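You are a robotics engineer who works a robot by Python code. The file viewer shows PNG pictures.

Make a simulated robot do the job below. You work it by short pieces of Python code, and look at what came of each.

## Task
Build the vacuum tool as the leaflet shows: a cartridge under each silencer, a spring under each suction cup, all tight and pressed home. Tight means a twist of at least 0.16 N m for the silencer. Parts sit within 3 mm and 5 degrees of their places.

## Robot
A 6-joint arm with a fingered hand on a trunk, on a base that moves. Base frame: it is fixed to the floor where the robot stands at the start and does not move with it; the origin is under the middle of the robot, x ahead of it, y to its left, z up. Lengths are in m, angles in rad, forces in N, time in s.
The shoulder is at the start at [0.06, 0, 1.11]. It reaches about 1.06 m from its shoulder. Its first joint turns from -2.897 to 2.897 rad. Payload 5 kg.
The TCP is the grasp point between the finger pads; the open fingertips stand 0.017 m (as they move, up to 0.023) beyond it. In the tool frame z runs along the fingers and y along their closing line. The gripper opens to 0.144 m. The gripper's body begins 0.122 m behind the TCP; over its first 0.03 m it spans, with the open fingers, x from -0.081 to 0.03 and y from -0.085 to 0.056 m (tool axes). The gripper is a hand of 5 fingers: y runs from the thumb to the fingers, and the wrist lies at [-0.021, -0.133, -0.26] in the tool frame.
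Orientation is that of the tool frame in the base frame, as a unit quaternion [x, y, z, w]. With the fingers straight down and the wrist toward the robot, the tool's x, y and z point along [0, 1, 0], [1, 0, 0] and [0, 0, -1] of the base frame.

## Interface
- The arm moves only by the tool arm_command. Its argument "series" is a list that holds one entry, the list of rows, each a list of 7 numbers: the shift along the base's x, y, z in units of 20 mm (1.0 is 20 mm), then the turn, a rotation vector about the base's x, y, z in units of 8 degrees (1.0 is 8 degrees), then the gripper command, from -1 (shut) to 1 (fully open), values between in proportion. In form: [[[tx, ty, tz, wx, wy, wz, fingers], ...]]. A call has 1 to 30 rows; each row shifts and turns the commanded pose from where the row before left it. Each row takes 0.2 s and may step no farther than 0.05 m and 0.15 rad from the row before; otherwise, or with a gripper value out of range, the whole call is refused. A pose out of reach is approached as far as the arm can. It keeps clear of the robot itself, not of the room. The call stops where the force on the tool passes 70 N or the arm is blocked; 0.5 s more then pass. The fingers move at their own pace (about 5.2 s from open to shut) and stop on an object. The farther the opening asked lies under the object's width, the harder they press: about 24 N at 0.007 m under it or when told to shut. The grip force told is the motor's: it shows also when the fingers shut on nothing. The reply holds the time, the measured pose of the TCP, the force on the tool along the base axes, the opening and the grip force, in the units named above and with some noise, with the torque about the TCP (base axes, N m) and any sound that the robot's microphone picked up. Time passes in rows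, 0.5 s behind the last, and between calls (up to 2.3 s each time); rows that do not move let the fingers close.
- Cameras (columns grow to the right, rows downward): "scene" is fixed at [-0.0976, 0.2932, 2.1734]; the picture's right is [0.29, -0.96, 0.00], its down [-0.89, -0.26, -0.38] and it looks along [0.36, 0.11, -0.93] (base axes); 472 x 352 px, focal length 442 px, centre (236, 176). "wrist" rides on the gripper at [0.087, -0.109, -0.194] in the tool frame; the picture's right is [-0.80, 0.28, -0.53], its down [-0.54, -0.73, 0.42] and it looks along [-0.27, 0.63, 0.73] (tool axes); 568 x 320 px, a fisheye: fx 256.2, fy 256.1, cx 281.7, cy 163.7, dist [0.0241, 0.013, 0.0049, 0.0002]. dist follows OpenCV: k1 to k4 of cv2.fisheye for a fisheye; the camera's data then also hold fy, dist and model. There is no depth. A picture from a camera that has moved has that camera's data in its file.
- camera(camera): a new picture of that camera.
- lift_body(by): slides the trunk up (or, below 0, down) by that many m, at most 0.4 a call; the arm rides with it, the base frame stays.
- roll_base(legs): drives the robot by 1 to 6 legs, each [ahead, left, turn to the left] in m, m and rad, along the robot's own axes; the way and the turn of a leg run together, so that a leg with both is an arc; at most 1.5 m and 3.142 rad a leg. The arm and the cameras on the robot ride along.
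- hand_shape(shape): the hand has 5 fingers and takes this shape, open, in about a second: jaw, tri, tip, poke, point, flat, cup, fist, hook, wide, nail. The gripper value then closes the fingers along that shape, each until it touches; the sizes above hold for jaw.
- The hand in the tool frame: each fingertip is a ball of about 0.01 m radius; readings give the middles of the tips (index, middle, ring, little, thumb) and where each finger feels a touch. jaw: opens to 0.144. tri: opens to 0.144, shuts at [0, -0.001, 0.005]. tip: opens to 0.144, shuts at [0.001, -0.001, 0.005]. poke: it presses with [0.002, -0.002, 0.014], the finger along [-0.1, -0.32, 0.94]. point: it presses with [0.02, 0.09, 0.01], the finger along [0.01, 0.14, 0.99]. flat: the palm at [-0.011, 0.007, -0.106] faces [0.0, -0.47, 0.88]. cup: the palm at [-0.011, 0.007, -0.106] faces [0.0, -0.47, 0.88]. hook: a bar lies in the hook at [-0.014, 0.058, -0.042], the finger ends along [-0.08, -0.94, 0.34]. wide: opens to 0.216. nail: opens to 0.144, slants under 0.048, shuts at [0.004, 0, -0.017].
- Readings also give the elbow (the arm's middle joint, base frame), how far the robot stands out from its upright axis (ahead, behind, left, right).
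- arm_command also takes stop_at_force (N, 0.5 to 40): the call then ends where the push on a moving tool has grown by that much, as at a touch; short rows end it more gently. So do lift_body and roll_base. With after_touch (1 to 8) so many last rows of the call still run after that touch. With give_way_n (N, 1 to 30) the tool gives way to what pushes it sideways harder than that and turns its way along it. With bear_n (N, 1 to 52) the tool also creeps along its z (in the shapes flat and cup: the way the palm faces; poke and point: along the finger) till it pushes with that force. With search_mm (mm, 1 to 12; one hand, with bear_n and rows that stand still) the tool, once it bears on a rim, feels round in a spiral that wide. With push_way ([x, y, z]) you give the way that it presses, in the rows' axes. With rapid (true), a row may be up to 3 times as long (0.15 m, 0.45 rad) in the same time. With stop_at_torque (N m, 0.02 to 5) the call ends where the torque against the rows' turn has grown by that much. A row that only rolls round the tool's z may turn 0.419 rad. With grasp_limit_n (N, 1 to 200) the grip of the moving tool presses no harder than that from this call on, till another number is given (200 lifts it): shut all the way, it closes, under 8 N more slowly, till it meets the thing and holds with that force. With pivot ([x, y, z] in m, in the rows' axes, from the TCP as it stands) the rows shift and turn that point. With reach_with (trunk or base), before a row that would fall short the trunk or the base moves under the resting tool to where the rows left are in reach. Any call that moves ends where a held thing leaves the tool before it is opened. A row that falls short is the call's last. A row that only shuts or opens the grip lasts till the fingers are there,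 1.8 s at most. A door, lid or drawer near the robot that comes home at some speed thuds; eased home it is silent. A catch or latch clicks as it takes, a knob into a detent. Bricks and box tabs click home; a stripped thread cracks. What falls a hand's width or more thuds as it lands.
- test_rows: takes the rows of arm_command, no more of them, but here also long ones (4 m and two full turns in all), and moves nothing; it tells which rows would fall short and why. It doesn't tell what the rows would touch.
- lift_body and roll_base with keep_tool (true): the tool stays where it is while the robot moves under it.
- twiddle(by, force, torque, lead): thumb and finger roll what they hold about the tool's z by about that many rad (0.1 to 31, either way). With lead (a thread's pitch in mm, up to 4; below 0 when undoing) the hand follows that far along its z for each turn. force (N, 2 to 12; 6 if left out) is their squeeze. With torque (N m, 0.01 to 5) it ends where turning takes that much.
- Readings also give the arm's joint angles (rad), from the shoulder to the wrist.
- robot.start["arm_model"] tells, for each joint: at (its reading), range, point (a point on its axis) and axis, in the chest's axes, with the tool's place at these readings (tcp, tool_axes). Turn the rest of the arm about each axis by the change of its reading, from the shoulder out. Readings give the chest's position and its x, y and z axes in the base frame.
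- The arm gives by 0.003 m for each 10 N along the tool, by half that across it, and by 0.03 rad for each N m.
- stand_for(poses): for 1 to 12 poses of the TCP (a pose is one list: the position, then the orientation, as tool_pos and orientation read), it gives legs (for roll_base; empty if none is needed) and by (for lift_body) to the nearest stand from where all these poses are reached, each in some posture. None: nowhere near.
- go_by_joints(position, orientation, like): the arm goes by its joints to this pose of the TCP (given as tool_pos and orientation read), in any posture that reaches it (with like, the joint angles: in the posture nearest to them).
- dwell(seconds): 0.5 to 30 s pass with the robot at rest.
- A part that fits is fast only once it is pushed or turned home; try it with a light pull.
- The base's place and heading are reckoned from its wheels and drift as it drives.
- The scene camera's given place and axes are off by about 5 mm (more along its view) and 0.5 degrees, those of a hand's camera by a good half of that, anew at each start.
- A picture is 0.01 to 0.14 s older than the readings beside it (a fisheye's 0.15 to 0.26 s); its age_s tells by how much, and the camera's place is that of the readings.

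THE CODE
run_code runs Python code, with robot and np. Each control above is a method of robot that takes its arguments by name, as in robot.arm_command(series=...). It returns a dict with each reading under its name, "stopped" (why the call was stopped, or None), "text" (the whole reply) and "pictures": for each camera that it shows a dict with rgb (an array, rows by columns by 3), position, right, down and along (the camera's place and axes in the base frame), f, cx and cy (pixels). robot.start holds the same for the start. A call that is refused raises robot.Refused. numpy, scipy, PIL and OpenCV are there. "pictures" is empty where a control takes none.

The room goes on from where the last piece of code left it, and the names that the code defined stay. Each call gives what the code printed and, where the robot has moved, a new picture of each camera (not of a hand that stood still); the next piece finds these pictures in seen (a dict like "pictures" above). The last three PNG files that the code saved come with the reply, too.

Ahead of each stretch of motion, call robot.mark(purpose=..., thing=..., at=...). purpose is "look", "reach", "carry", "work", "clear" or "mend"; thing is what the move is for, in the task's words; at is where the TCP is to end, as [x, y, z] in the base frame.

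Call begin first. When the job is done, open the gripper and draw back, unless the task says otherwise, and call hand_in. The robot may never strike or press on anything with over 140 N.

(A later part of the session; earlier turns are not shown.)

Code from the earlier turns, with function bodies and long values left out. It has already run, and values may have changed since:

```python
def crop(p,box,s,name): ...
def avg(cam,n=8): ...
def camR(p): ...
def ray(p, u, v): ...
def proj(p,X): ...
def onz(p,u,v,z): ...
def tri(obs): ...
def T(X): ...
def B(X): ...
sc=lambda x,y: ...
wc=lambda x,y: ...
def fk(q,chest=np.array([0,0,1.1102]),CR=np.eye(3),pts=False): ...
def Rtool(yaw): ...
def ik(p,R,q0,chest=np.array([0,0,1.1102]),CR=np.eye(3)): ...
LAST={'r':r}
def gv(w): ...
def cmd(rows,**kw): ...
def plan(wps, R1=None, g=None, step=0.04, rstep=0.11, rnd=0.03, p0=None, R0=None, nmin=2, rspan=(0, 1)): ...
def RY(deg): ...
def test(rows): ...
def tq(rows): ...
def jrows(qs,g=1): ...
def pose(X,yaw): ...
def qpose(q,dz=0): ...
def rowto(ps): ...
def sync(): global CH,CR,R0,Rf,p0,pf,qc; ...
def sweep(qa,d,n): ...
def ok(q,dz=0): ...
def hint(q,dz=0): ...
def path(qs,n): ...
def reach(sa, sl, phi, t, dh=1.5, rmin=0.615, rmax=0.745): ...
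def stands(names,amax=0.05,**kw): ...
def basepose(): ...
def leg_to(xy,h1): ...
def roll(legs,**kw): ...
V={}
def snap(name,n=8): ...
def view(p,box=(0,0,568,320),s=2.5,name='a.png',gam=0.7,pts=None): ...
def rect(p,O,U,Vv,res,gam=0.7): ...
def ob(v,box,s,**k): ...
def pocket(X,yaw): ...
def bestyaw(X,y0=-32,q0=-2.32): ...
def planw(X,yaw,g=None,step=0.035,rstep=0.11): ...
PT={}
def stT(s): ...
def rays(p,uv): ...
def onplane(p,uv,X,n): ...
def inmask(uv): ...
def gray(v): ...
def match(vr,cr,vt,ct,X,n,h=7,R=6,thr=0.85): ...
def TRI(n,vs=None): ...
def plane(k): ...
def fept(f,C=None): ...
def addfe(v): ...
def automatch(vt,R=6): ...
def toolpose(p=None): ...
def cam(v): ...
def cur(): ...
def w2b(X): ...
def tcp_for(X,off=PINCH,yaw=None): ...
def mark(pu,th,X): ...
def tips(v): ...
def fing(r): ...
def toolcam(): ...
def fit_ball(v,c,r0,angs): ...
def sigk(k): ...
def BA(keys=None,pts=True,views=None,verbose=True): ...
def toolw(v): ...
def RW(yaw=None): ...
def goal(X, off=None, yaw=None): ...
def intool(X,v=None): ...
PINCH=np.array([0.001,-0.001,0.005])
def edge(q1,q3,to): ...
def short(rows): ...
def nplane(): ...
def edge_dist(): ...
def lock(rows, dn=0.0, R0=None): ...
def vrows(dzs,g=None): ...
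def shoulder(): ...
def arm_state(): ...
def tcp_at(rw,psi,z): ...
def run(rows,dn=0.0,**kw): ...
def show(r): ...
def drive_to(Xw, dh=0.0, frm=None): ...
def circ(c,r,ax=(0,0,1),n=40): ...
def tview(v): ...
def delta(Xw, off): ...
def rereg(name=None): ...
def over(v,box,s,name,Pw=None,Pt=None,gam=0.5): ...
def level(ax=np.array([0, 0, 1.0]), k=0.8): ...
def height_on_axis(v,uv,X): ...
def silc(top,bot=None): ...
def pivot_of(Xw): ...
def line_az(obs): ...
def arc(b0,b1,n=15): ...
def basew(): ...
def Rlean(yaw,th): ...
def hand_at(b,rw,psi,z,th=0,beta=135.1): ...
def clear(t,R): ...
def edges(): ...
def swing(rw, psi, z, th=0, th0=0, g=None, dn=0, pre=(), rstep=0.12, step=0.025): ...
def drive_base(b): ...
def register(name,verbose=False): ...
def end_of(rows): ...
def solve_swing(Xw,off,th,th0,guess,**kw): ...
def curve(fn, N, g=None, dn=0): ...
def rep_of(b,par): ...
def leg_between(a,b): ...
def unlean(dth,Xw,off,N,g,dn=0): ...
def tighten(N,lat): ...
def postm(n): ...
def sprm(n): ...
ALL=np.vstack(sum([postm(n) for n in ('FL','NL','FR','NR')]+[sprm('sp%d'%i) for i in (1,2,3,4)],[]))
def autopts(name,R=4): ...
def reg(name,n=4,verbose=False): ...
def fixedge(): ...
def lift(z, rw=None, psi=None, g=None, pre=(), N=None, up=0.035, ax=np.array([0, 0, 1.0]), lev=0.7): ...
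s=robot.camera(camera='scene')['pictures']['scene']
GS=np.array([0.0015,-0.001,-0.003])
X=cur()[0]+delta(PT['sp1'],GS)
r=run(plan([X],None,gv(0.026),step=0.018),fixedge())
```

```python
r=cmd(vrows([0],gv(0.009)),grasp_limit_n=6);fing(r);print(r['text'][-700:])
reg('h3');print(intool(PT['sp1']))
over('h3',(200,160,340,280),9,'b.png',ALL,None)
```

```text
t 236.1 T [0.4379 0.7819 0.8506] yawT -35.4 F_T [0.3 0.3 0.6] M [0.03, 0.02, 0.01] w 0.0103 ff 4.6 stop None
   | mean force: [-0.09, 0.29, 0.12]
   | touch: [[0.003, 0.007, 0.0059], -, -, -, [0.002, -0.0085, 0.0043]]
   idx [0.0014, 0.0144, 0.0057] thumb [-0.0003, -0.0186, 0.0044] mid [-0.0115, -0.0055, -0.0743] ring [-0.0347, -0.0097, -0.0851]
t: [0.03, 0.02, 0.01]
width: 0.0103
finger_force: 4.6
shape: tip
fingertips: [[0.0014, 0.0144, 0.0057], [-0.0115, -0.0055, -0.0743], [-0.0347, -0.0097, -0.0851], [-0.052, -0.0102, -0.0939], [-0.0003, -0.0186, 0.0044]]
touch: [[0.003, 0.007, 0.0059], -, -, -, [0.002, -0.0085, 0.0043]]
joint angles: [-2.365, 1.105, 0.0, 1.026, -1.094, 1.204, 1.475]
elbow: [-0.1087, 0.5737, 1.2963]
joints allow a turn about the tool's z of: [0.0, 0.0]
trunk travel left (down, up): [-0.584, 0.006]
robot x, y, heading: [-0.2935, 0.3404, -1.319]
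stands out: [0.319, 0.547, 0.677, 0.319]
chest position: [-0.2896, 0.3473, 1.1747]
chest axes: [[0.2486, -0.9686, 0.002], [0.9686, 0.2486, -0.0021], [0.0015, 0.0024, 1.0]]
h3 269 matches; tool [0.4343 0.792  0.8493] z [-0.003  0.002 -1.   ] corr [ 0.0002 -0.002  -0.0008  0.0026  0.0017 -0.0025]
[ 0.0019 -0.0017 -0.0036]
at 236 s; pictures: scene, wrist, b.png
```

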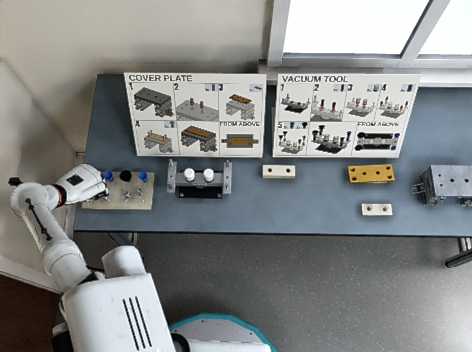

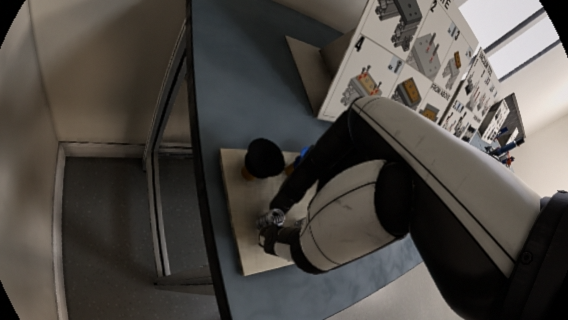

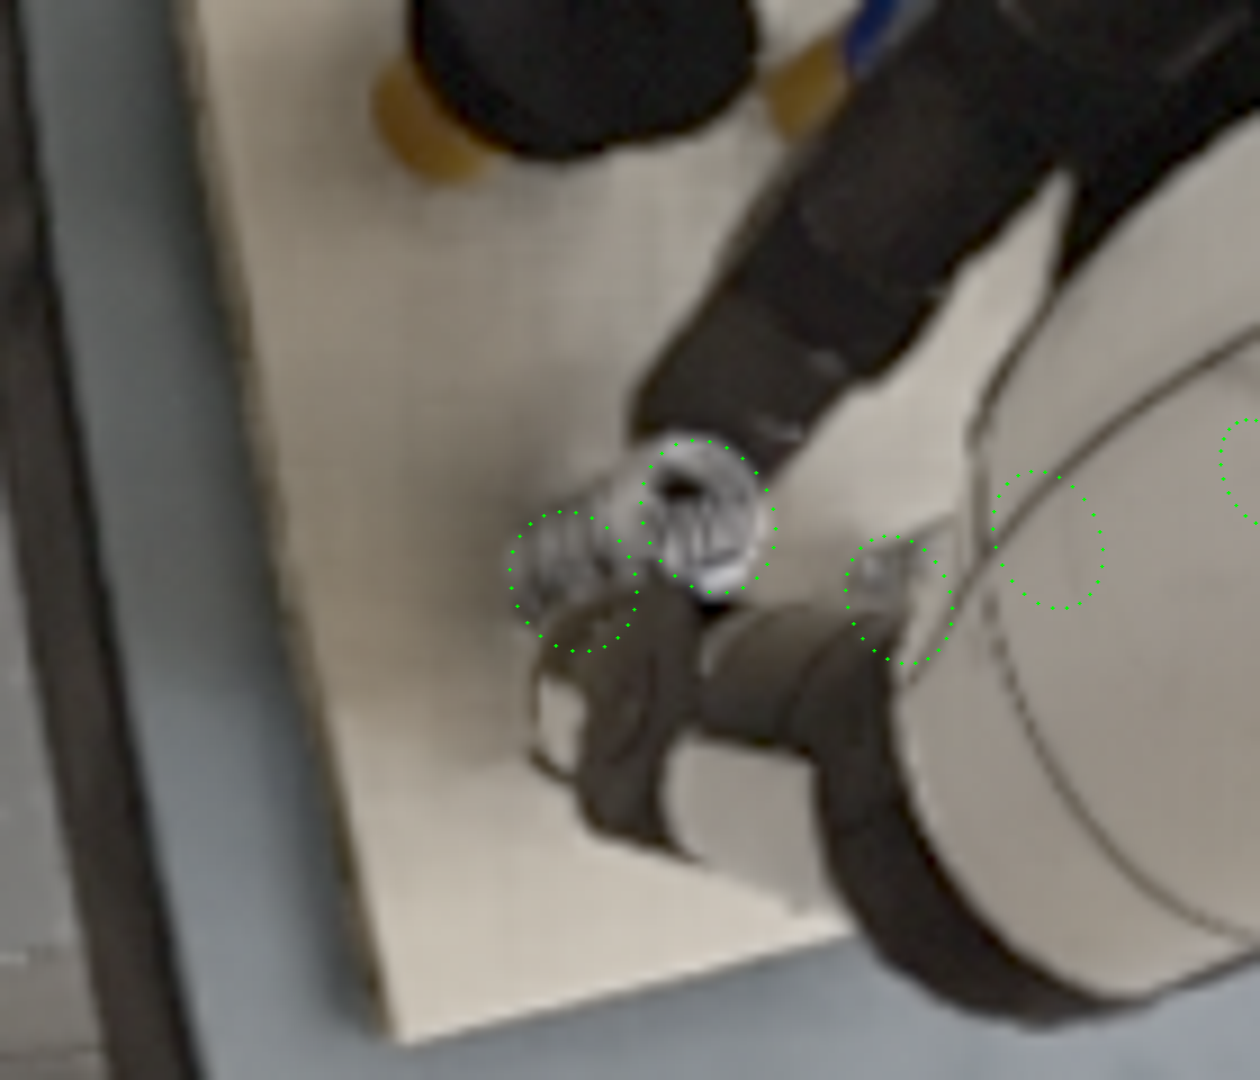

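```python
mark('carry','spring',w2b(PT['FR']+[0,0,-0.016]))
r=lift(0.975,0.70,-55,up=0.04)
print(r['text'][r['text'].find('touch'):][:100])
reg('h4')
SPT=np.array([0.0022,-0.001,-0.0036])
def sph(top,ax=(0,0,1)):
    ax=np.array(ax,float)/np.linalg.norm(ax);return [circ(top,.008,ax,30),circ(top+ax*0.028,.008,ax,30)]
over('h4',(230,180,310,260),14,'b.png',None,sph(SPT))
```

```text
edges [0.0022 0.0034]
t 238.7 T [0.446  0.8308 0.9764] yawT -10.8 F_T [ 0.6 -0.3  0.8] M [-0.01, 0.0, 0.01] w 0.0115 ff 5.9 stop None
   | touch: [[0.0026, 0.0072, 0.0058], -, -, -, [0.0021, -0.0093, 0.0037]]
   idx [0.0014, 0.0144, 0.0057] thumb [-0.0003, -0.0186, 0.0044] q [-2.361, 0.895, 0.0, 1.082, -0.953, 1.03, 1.051]
touch: [[0.0026, 0.0072, 0.0058], -, -, -, [0.0021, -0.0093, 0.0037]]
joint angles: [-2.361, 0.895, 
h4 2 matches; tool [0.4415 0.8421 0.9744] z [-0.01   0.005 -1.   ] corr [-0.0005 -0.0006 -0.0002  0.      0.0008 -0.0023]
at 239 s; pictures: scene, wrist, b.png
```

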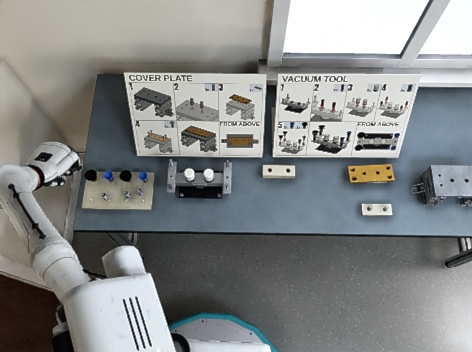

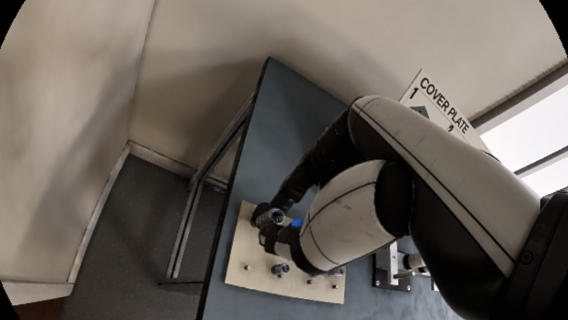

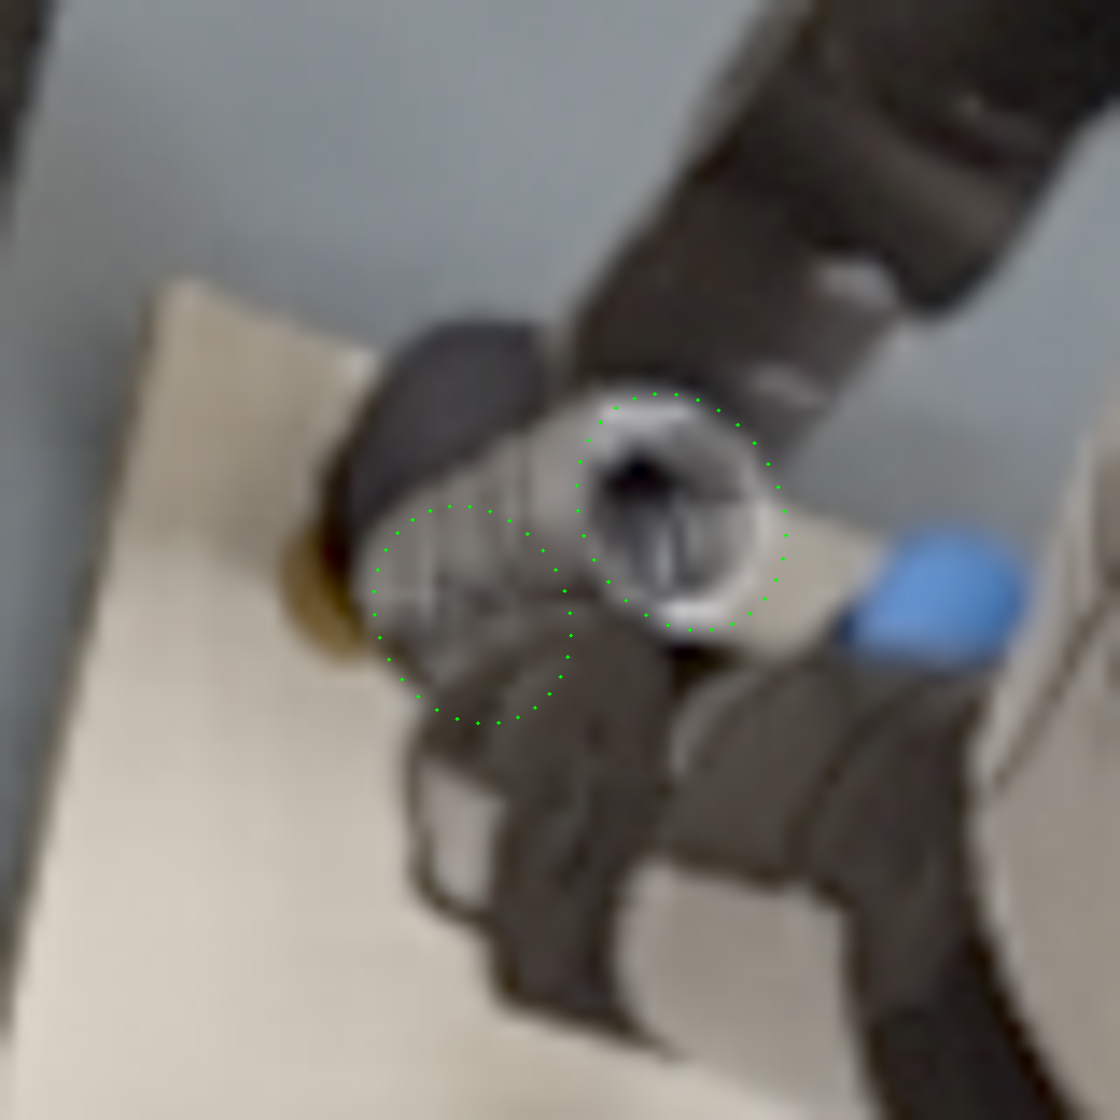

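```python
r=drive_to(PT['FR']+[0,-0.002,0]);reg('h5');print(intool(PT['FR']))
over('h5',(200,150,360,290),8,'b.png',ALL,sph(SPT));view(cam('h5'),(230,180,310,260),14,'a.png',0.6)
```

```text
t 242.1 T [0.5244 0.3341 0.9762] yawT -11.1 F_T [ 1.1 -0.3  1.2] M [-0.04, -0.01, 0.01] w 0.0112 ff 6.1 stop None
   | touch: [[0.0031, 0.0073, 0.0057], -, -, -, [0.0027, -0.0087, 0.0038]]
base T [-0.1077 -0.0874] -91.62 q [-2.365, 0.894, 0.0, 1.087, -0.969, 1.03, 1.061]
stand 12 [0.0017 0.0097 0.0071] 300
h5 306 matches; tool [0.5274 0.3434 0.9739] z [-0.001  0.    -1.   ] corr [ 0.     -0.     -0.0019  0.0001  0.0004  0.    ]
   + [('tFR', [0.2, 0.2]), ('sL', [-0.1, 0.0]), ('sR', [-0.3, 0.0]), ('pNL', [-0.3, -0.3]), ('pNR', [0.1, -0.0])] [0.5274 0.3434 0.9739]
[ 0.0138 -0.0051  0.0464]
at 242 s; pictures: scene, wrist, b.png, a.png
```

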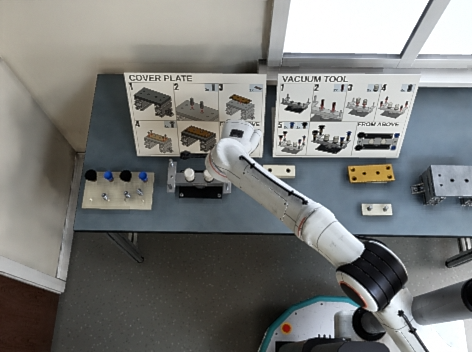

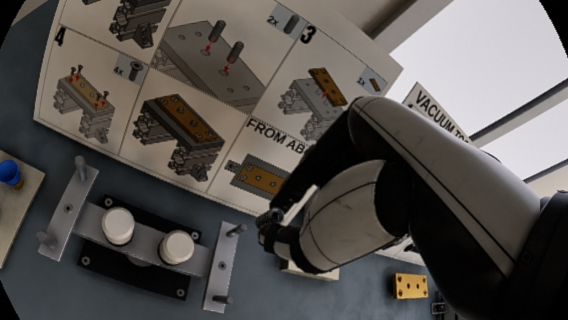

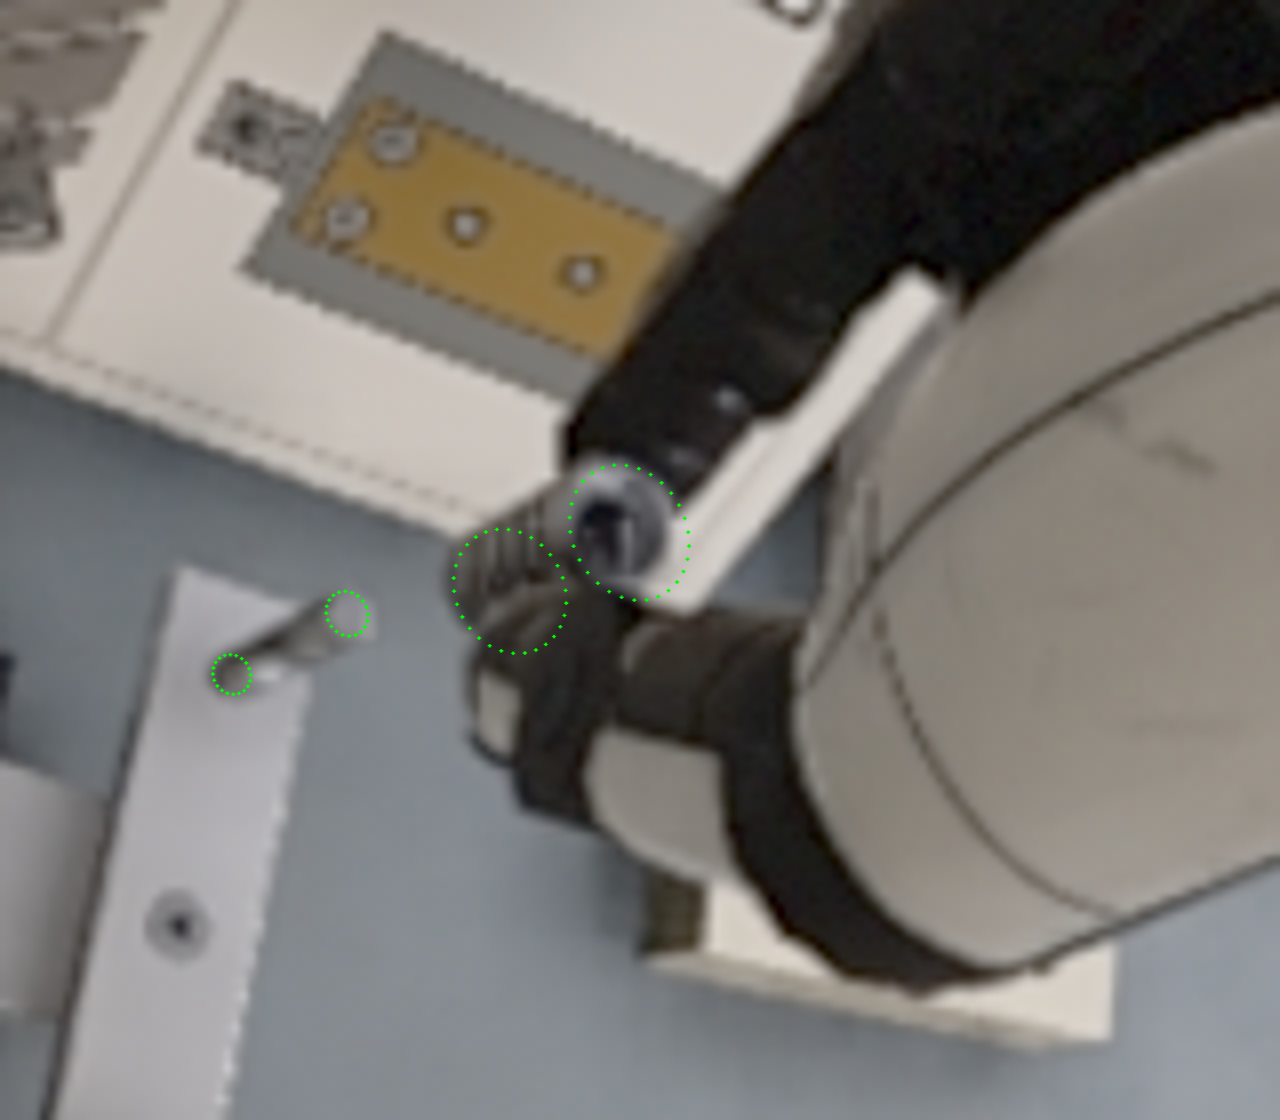

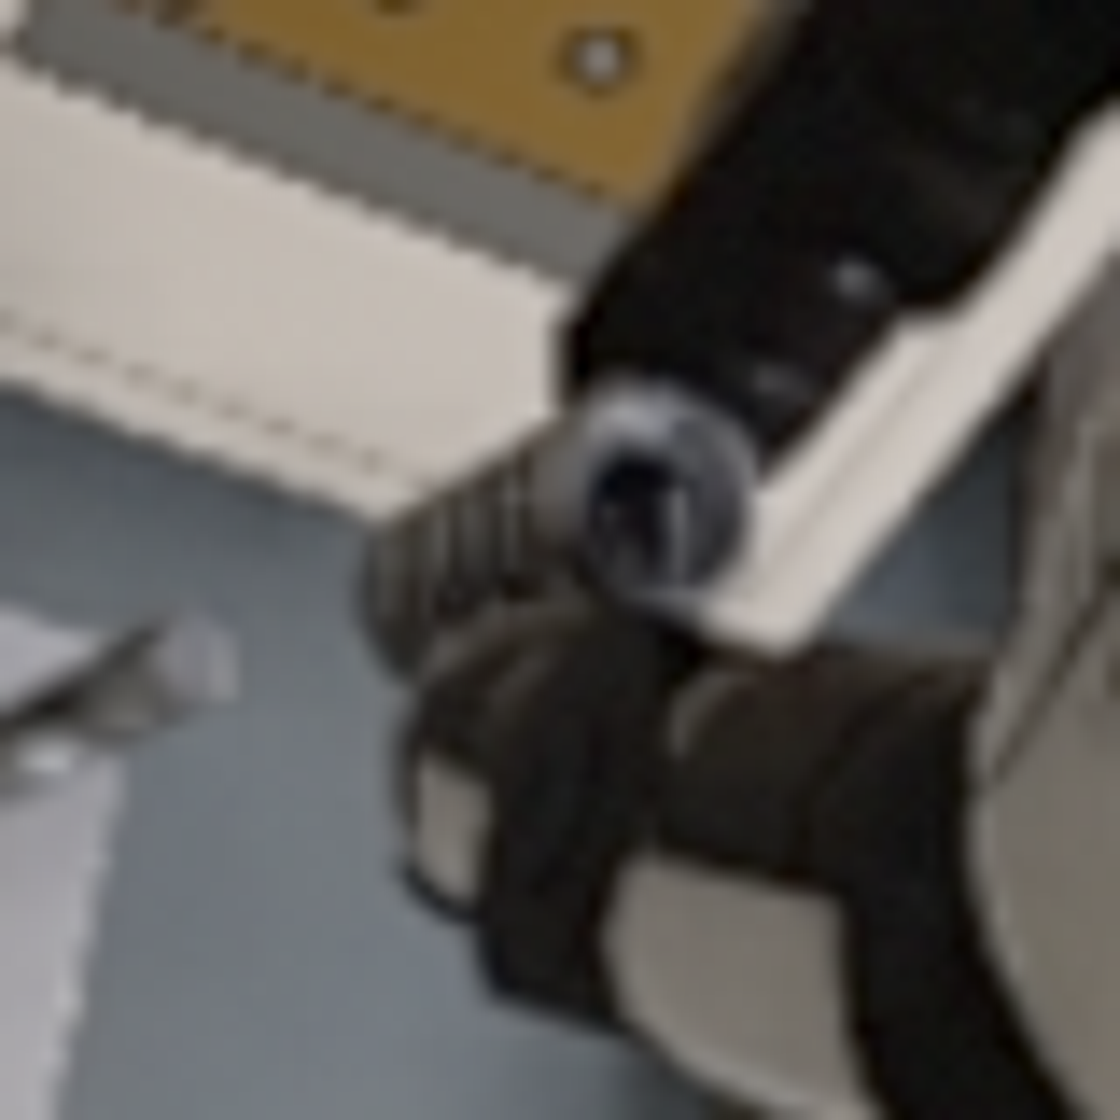

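```python
SPT=np.array([0.0029,-0.0008,-0.0036]);SPB=SPT+[0,0,0.028]
X=cur()[0]+delta(PT['FR']+[0,0,0.004],SPB)
r=run(plan([X],None,None,step=0.01),fixedge());reg('h6');print(intool(PT['FR'])-SPB)
over('h6',(230,180,310,260),14,'b.png',ALL,sph(SPT));view(cam('h6'),(230,180,310,260),14,'a.png',0.6)
```

```text
edges [0.0028 0.0022]
t 243.4 T [0.5232 0.3458 0.9574] yawT -4.8 F_T [ 0.9 -0.9 -0.1] M [-0.02, 0.0, 0.0] w 0.0112 ff 5.5 stop None
   | touch: [[0.0024, 0.0067, 0.0067], -, -, -, [0.003, -0.0089, 0.0041]]
   idx [0.0014, 0.0144, 0.0057] thumb [0.0009, -0.017, 0.0044] q [-2.363, 0.906, 0.0, 1.114, -0.934, 0.923, 1.021]
h6 278 matches; tool [0.5248 0.3551 0.9564] z [-0.001 -0.003 -1.   ] corr [-0.0008 -0.0002 -0.0005 -0.0002 -0.0019 -0.001 ]
   + [('tFR', [0.7, 0.3]), ('sL', [0.1, -0.1]), ('pNL', [-0.1, -0.2]), ('pNR', [0.1, -0.0])] [0.5248 0.3551 0.9564]
[-0.0001  0.0007  0.0045]
at 243 s; pictures: scene, wrist, b.png, a.png
```

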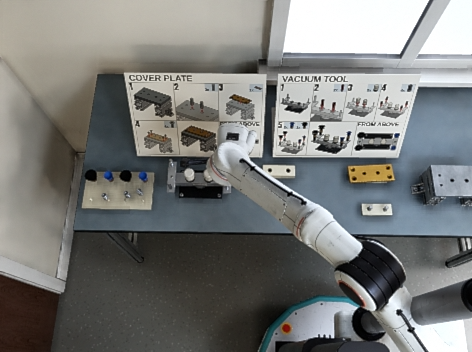

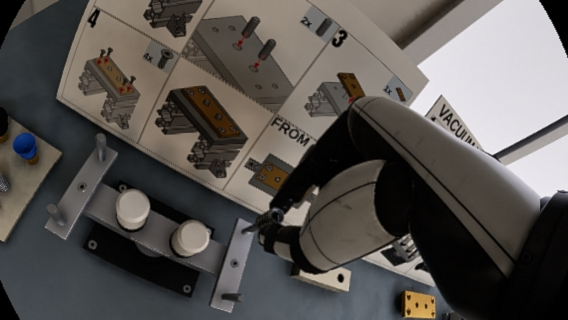

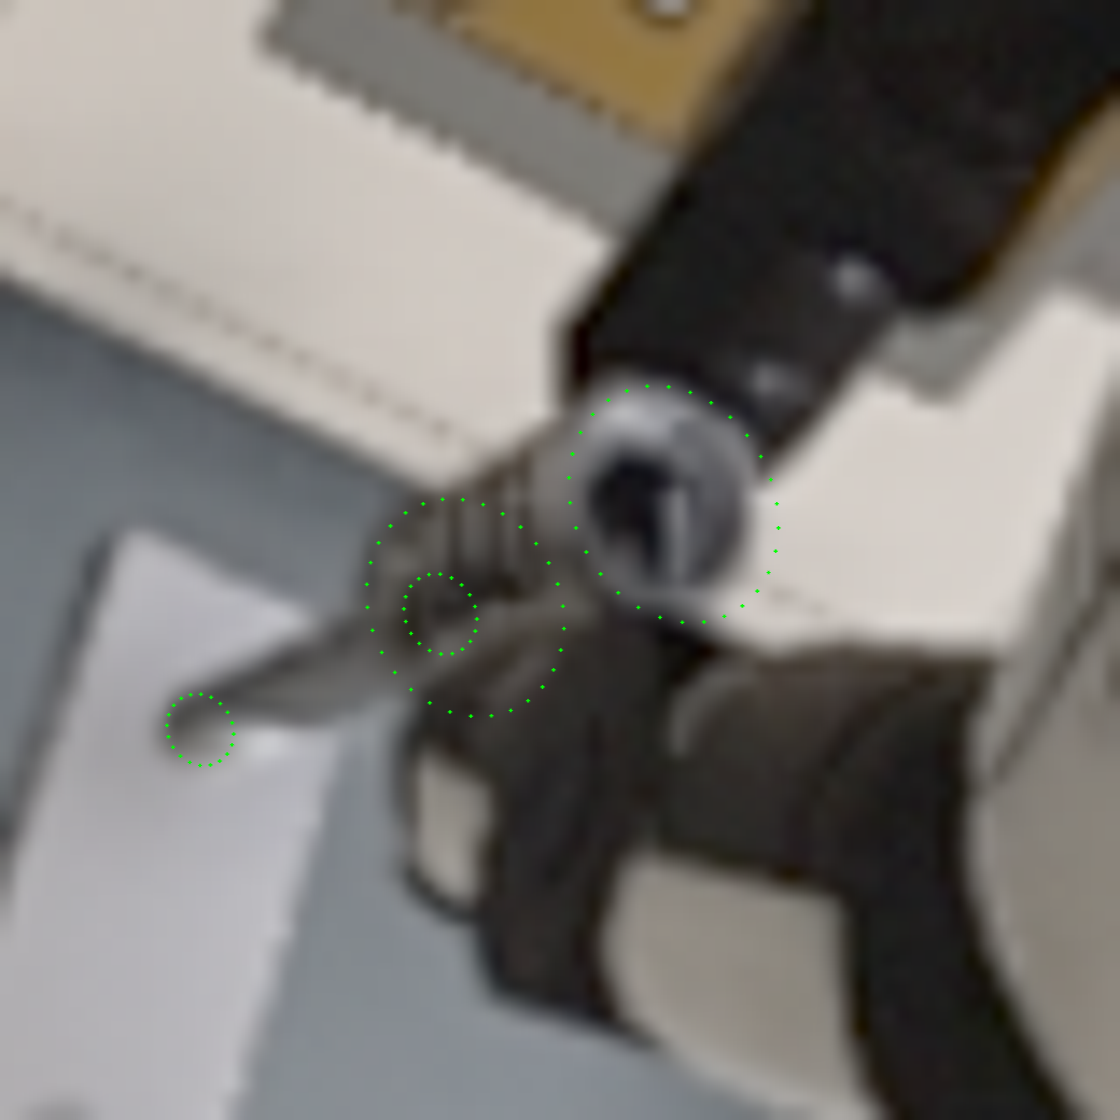

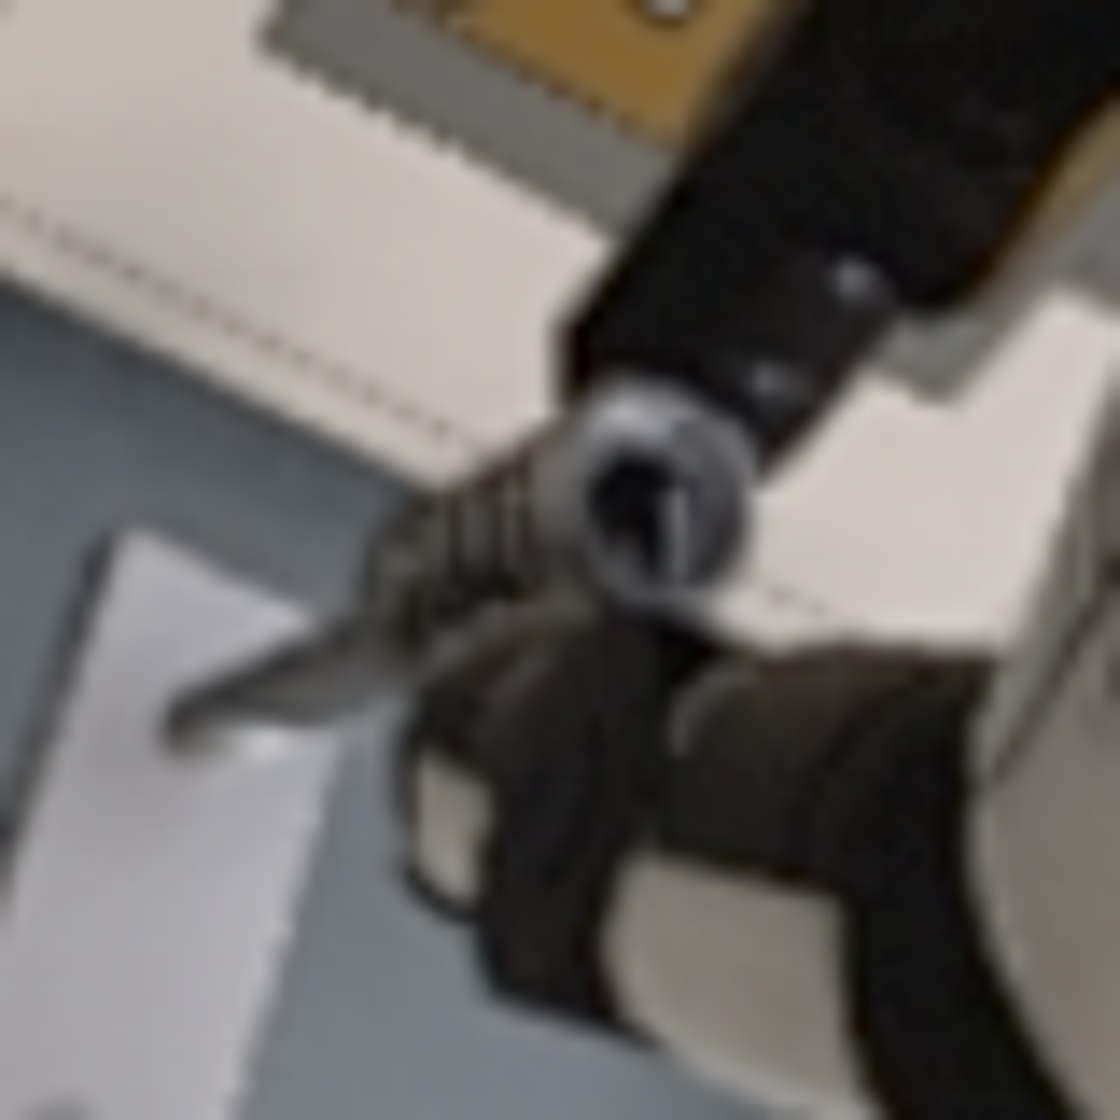

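```python
def insert(Xw,off,dzs,ncorr=2,**kw):
    d=delta(Xw,off);d[2]=0;rows=vrows([-z for z in dzs])
    for i in range(ncorr): rows[i][0]+=d[0]/ncorr/.02;rows[i][1]+=d[1]/ncorr/.02
    return run(rows,0.0,**kw)
r=insert(PT['FR'],SPB,[.0015,.002,.0025,.003,.004]+[.005]*5+[.004,.0025],stop_at_force=3)
reg('h7');print(intool(PT['FR'])-SPB)
over('h7',(230,180,310,260),14,'b.png',ALL,sph(SPT))
```

```text
t 246.2 T [0.525  0.3454 0.9121] yawT -4.8 F_T [ 0.3 -0.5  0.7] M [-0.01, -0.01, 0.01] w 0.0113 ff 5.5 stop None
   | touch: [[0.0031, 0.007, 0.0061], -, -, -, [0.003, -0.0088, 0.0048]]
   idx [0.0014, 0.0144, 0.0057] thumb [0.0, -0.0174, 0.0042] q [-2.361, 0.967, 0.0, 1.119, -0.962, 0.86, 1.103]
h7 247 matches; tool [0.5258 0.355  0.912 ] z [-0.002 -0.001 -1.   ] corr [-0.0007  0.0003 -0.0005  0.001   0.     -0.0007]
   + [('tFR', [0.3, 0.2]), ('sL', [-0.2, 0.1]), ('pNR', [-0.0, 0.0])] [0.5258 0.355  0.912 ]
[-0.0001 -0.0003 -0.0398]
at 246 s; pictures: scene, wrist, b.png
```

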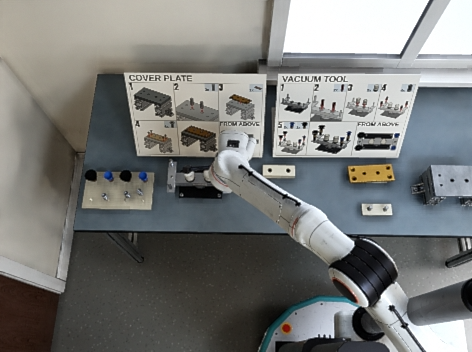

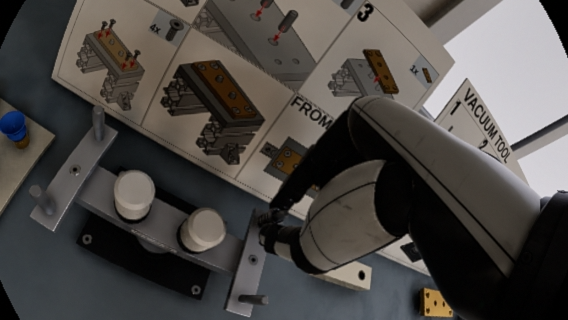

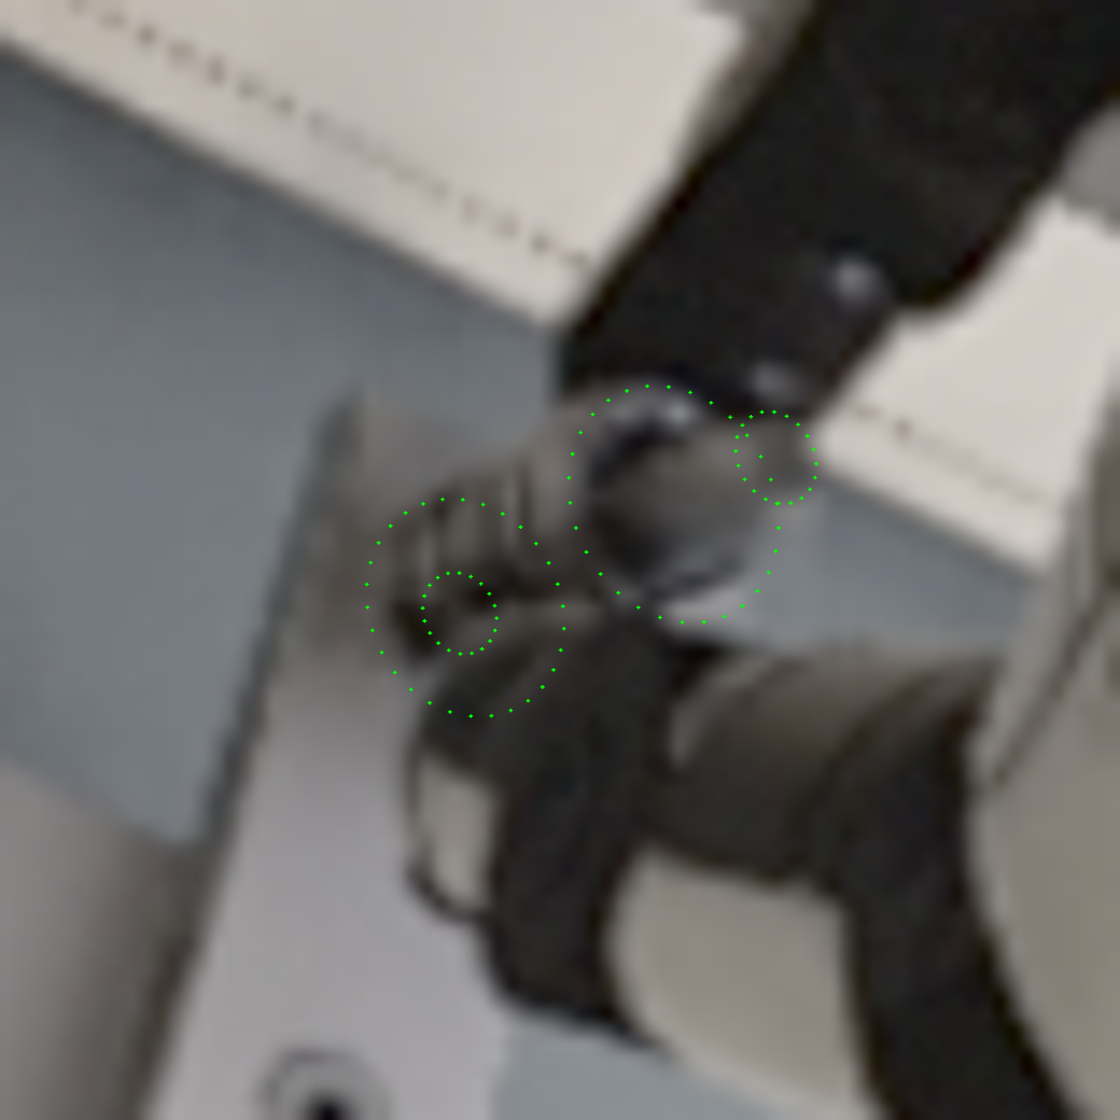

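```python
mark('clear','spring',tcp_at(0.695,-62,0.962))
r=cmd(vrows([0],gv(0.026)))
r=lift(0.962,0.695,-62,up=0.04)
reg('h8');view(cam('h8'),(200,170,320,290),9,'a.png',0.6)
mark('reach','spring',w2b(PT['sp2']+[0,0,-0.003]))
r=drive_to(PT['sp2']+[0,-0.002,0]);reg('i1');print(intool(PT['sp2']))
over('i1',(190,160,330,290),8,'b.png',ALL,None)
```

```text
t 247.7 T [0.525  0.3453 0.9122] yawT -4.8 F_T [ 0.2 -0.9 -0.5] M [0.01, 0.0, -0.02] w 0.025 ff 0.0 stop None
   | mean force: [0.05, 0.03, 0.12]
edges [0.0014 0.0034]
t 249.6 T [0.5232 0.3147 0.9623] yawT -18.6 F_T [ 0.7  0.1 -0.2] M [0.01, -0.01, 0.03] w 0.0252 ff 0.2 stop None
   idx [0.0034, 0.0218, 0.0063] thumb [0.0001, -0.0244, 0.004] q [-2.363, 0.895, 0.0, 1.117, -1.019, 1.087, 1.187]
h8 346 matches; tool [0.5241 0.3229 0.9613] z [ 0.004  0.002 -1.   ] corr [-0.0008 -0.0009 -0.0017 -0.0031 -0.0027  0.0024]
   + [('tFR', [0.2, 0.0]), ('sL', [-0.1, -0.1]), ('sR', [-0.4, -0.3]), ('pNL', [-0.4, -0.4]), ('pNR', [-0.0, 0.1])] [0.5241 0.3228 0.9613]
t 252.3 T [0.4327 0.7363 0.963 ] yawT -18.8 F_T [0.3 0.1 0.4] M [0.01, 0.09, -0.02] w 0.032 ff 0.0 stop None
base T [-0.2003  0.339 ] -91.39 q [-2.361, 0.895, 0.0, 1.119, -1.021, 1.089, 1.185]
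stand 13 [-0.005   0.015   0.0061] 37
i1 33 matches; tool [0.4242 0.7491 0.9623] z [-0.002  0.001 -1.   ] corr [-0.      0.     -0.0007 -0.0029  0.0028 -0.    ]
   + [('tNL', [-0.9, 0.5])] [0.4248 0.7488 0.9619]
[0.0019 0.0017 0.109 ]
at 252 s; pictures: scene, wrist, a.png, b.png
```

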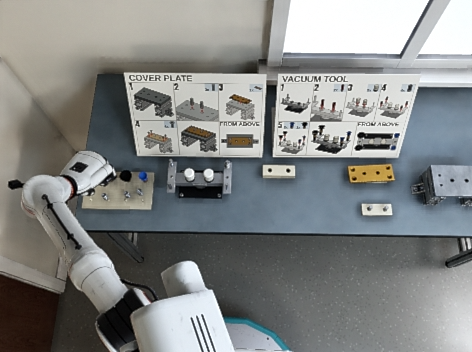

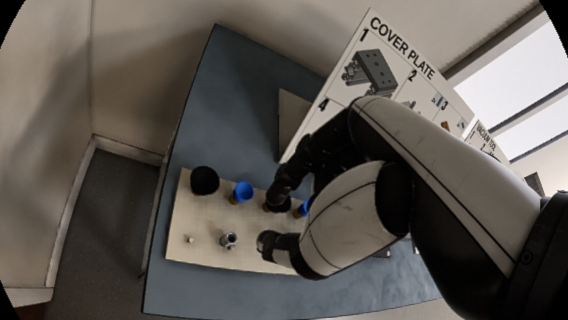

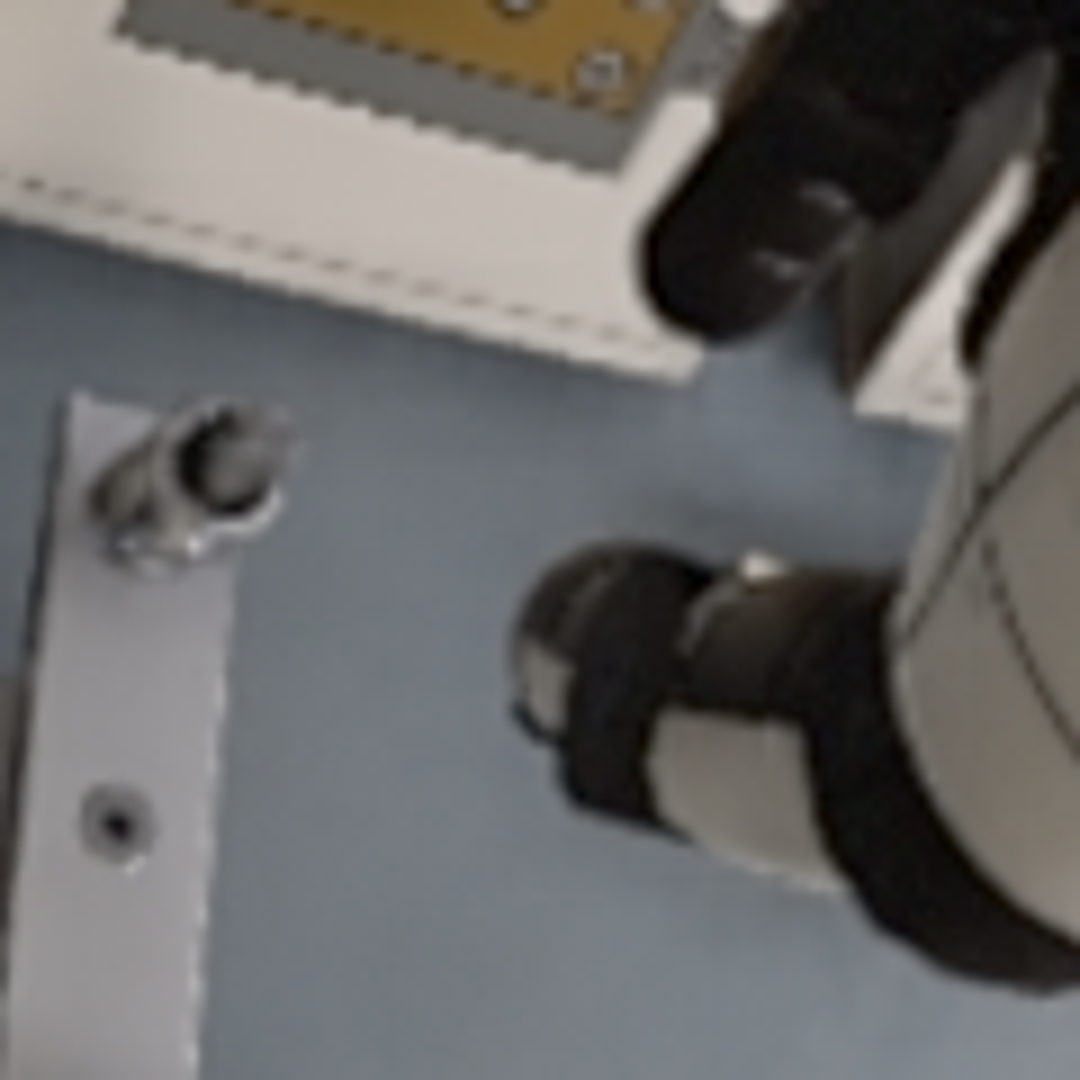

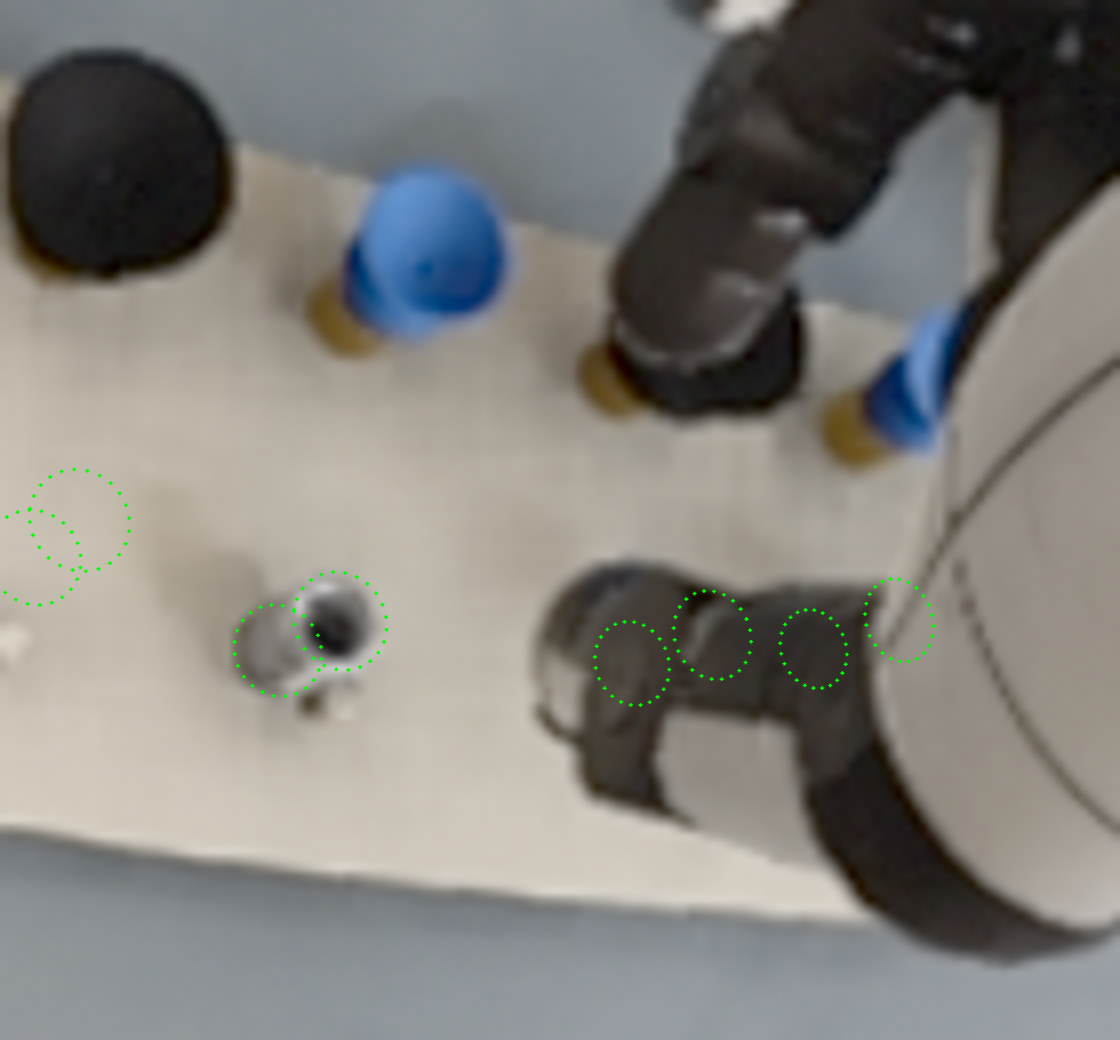

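```python
fing(robot.camera(camera='wrist')) if 'fingertips' in robot.camera(camera='wrist') else fing(LAST['r'])
GS=np.array([0.0008,-0.001,-0.003])
X=cur()[0]+delta(PT['sp2']+[0,0,0.022],GS)
r=run(plan([X],None,gv(0.022),step=0.02),fixedge());reg('i2');print(intool(PT['sp2']))
over('i2',(200,160,340,280),9,'b.png',ALL,None)
```

```text
idx [0.0094, 0.0223, 0.0048] thumb [0.0001, -0.0244, 0.004] mid [-0.0204, -0.0053, -0.0661] ring [-0.036, -0.0099, -0.0778]
edges [0.0008 0.004 ]
t 254.2 T [0.4355 0.7357 0.8719] yawT -21.0 F_T [-0.6  0.2 -0.3] M [-0.01, -0.01, 0.03] w 0.0352 ff 5.7 stop None
   idx [0.0091, 0.0264, 0.005] thumb [0.0015, -0.0141, 0.0014] q [-2.365, 1.042, 0.0, 1.087, -1.065, 1.014, 1.347]
i2 161 matches; tool [0.4262 0.7485 0.8717] z [ 0.001  0.005 -1.   ] corr [-0.0015 -0.0028 -0.0002  0.0029  0.0035  0.0017]
   + [('tNL', [-1.1, 1.7])] [0.4266 0.7483 0.8716]
[ 0.0017 -0.0004  0.0187]
at 255 s; pictures: scene, wrist, b.png
```

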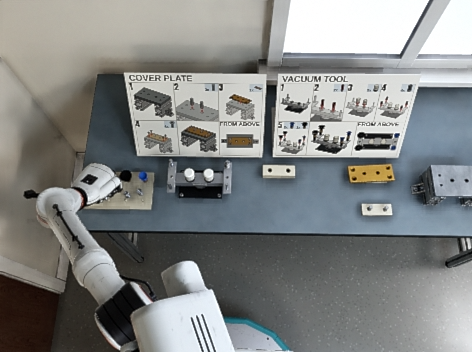

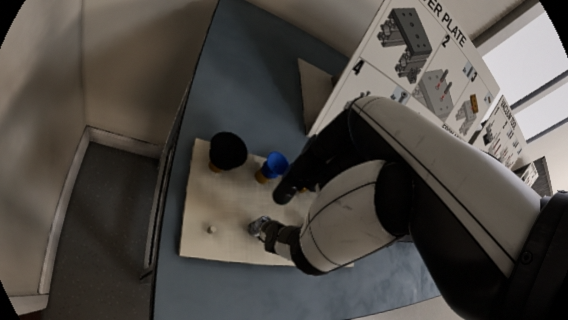

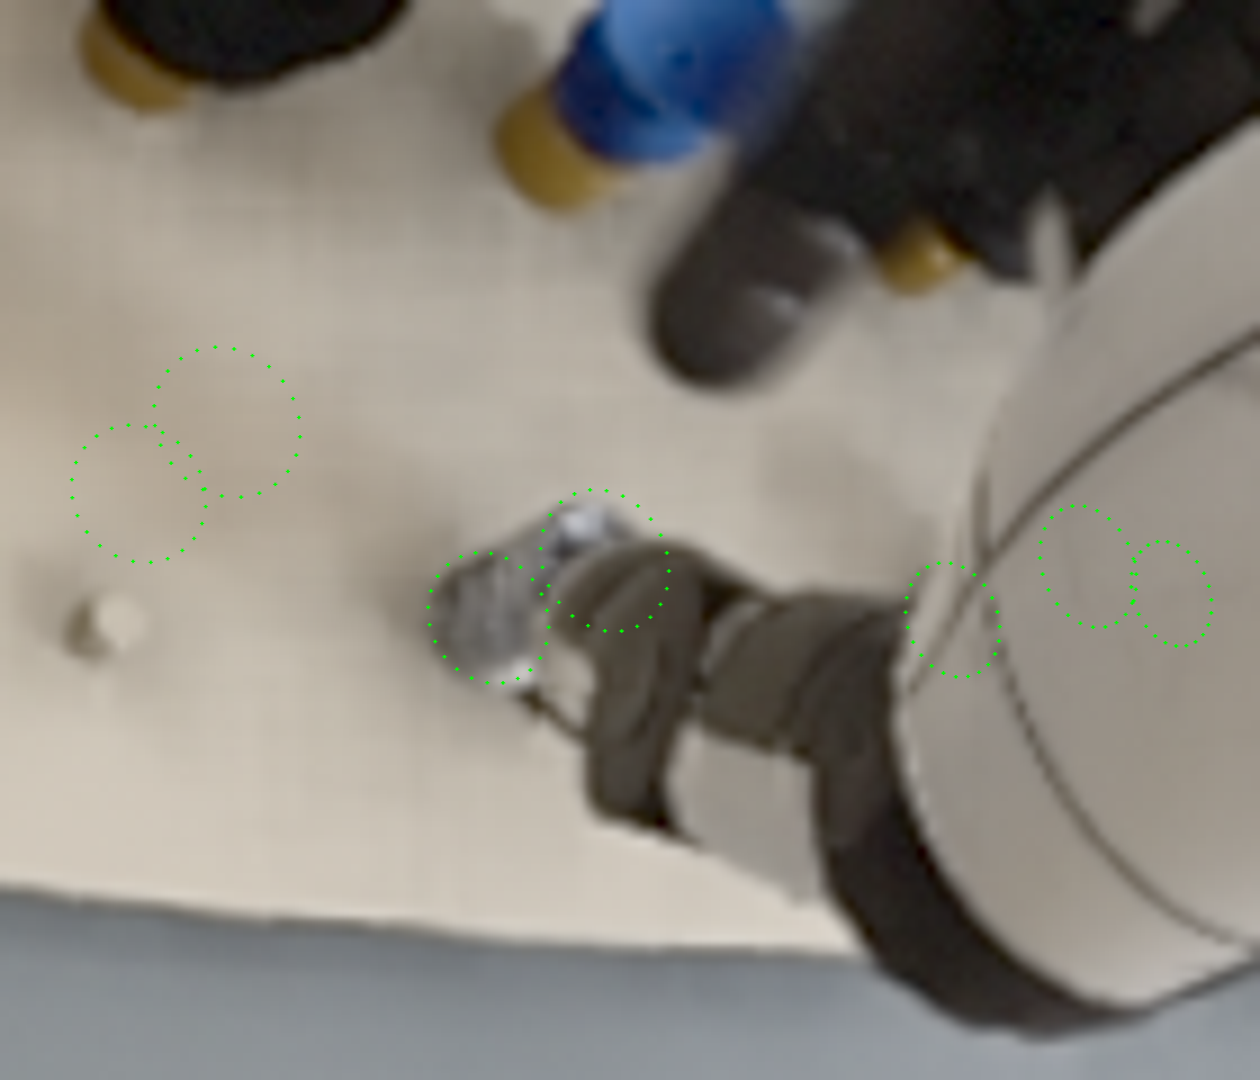

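```python
c=robot.camera(camera='wrist');print(c.keys());print(c['text'][:1500]);fing(r)
reg('i3');over('i3',(200,120,380,280),7,'b.png',ALL,None,gam=0.4)
```

```text
dict_keys(['stopped', 'text', 'taken', 'pictures'])
taken
   idx [0.0091, 0.0264, 0.005] thumb [0.0015, -0.0141, 0.0014] mid [-0.0199, -0.0071, -0.0761] ring [-0.037, -0.0087, -0.087]
i3 161 matches; tool [0.4262 0.7485 0.8717] z [ 0.001  0.005 -1.   ] corr [-0.0015 -0.0028 -0.0002  0.003   0.0036  0.0017]
   + [('tNL', [-1.1, 1.7])] [0.4266 0.7483 0.8716]
at 258 s; pictures: b.png
```

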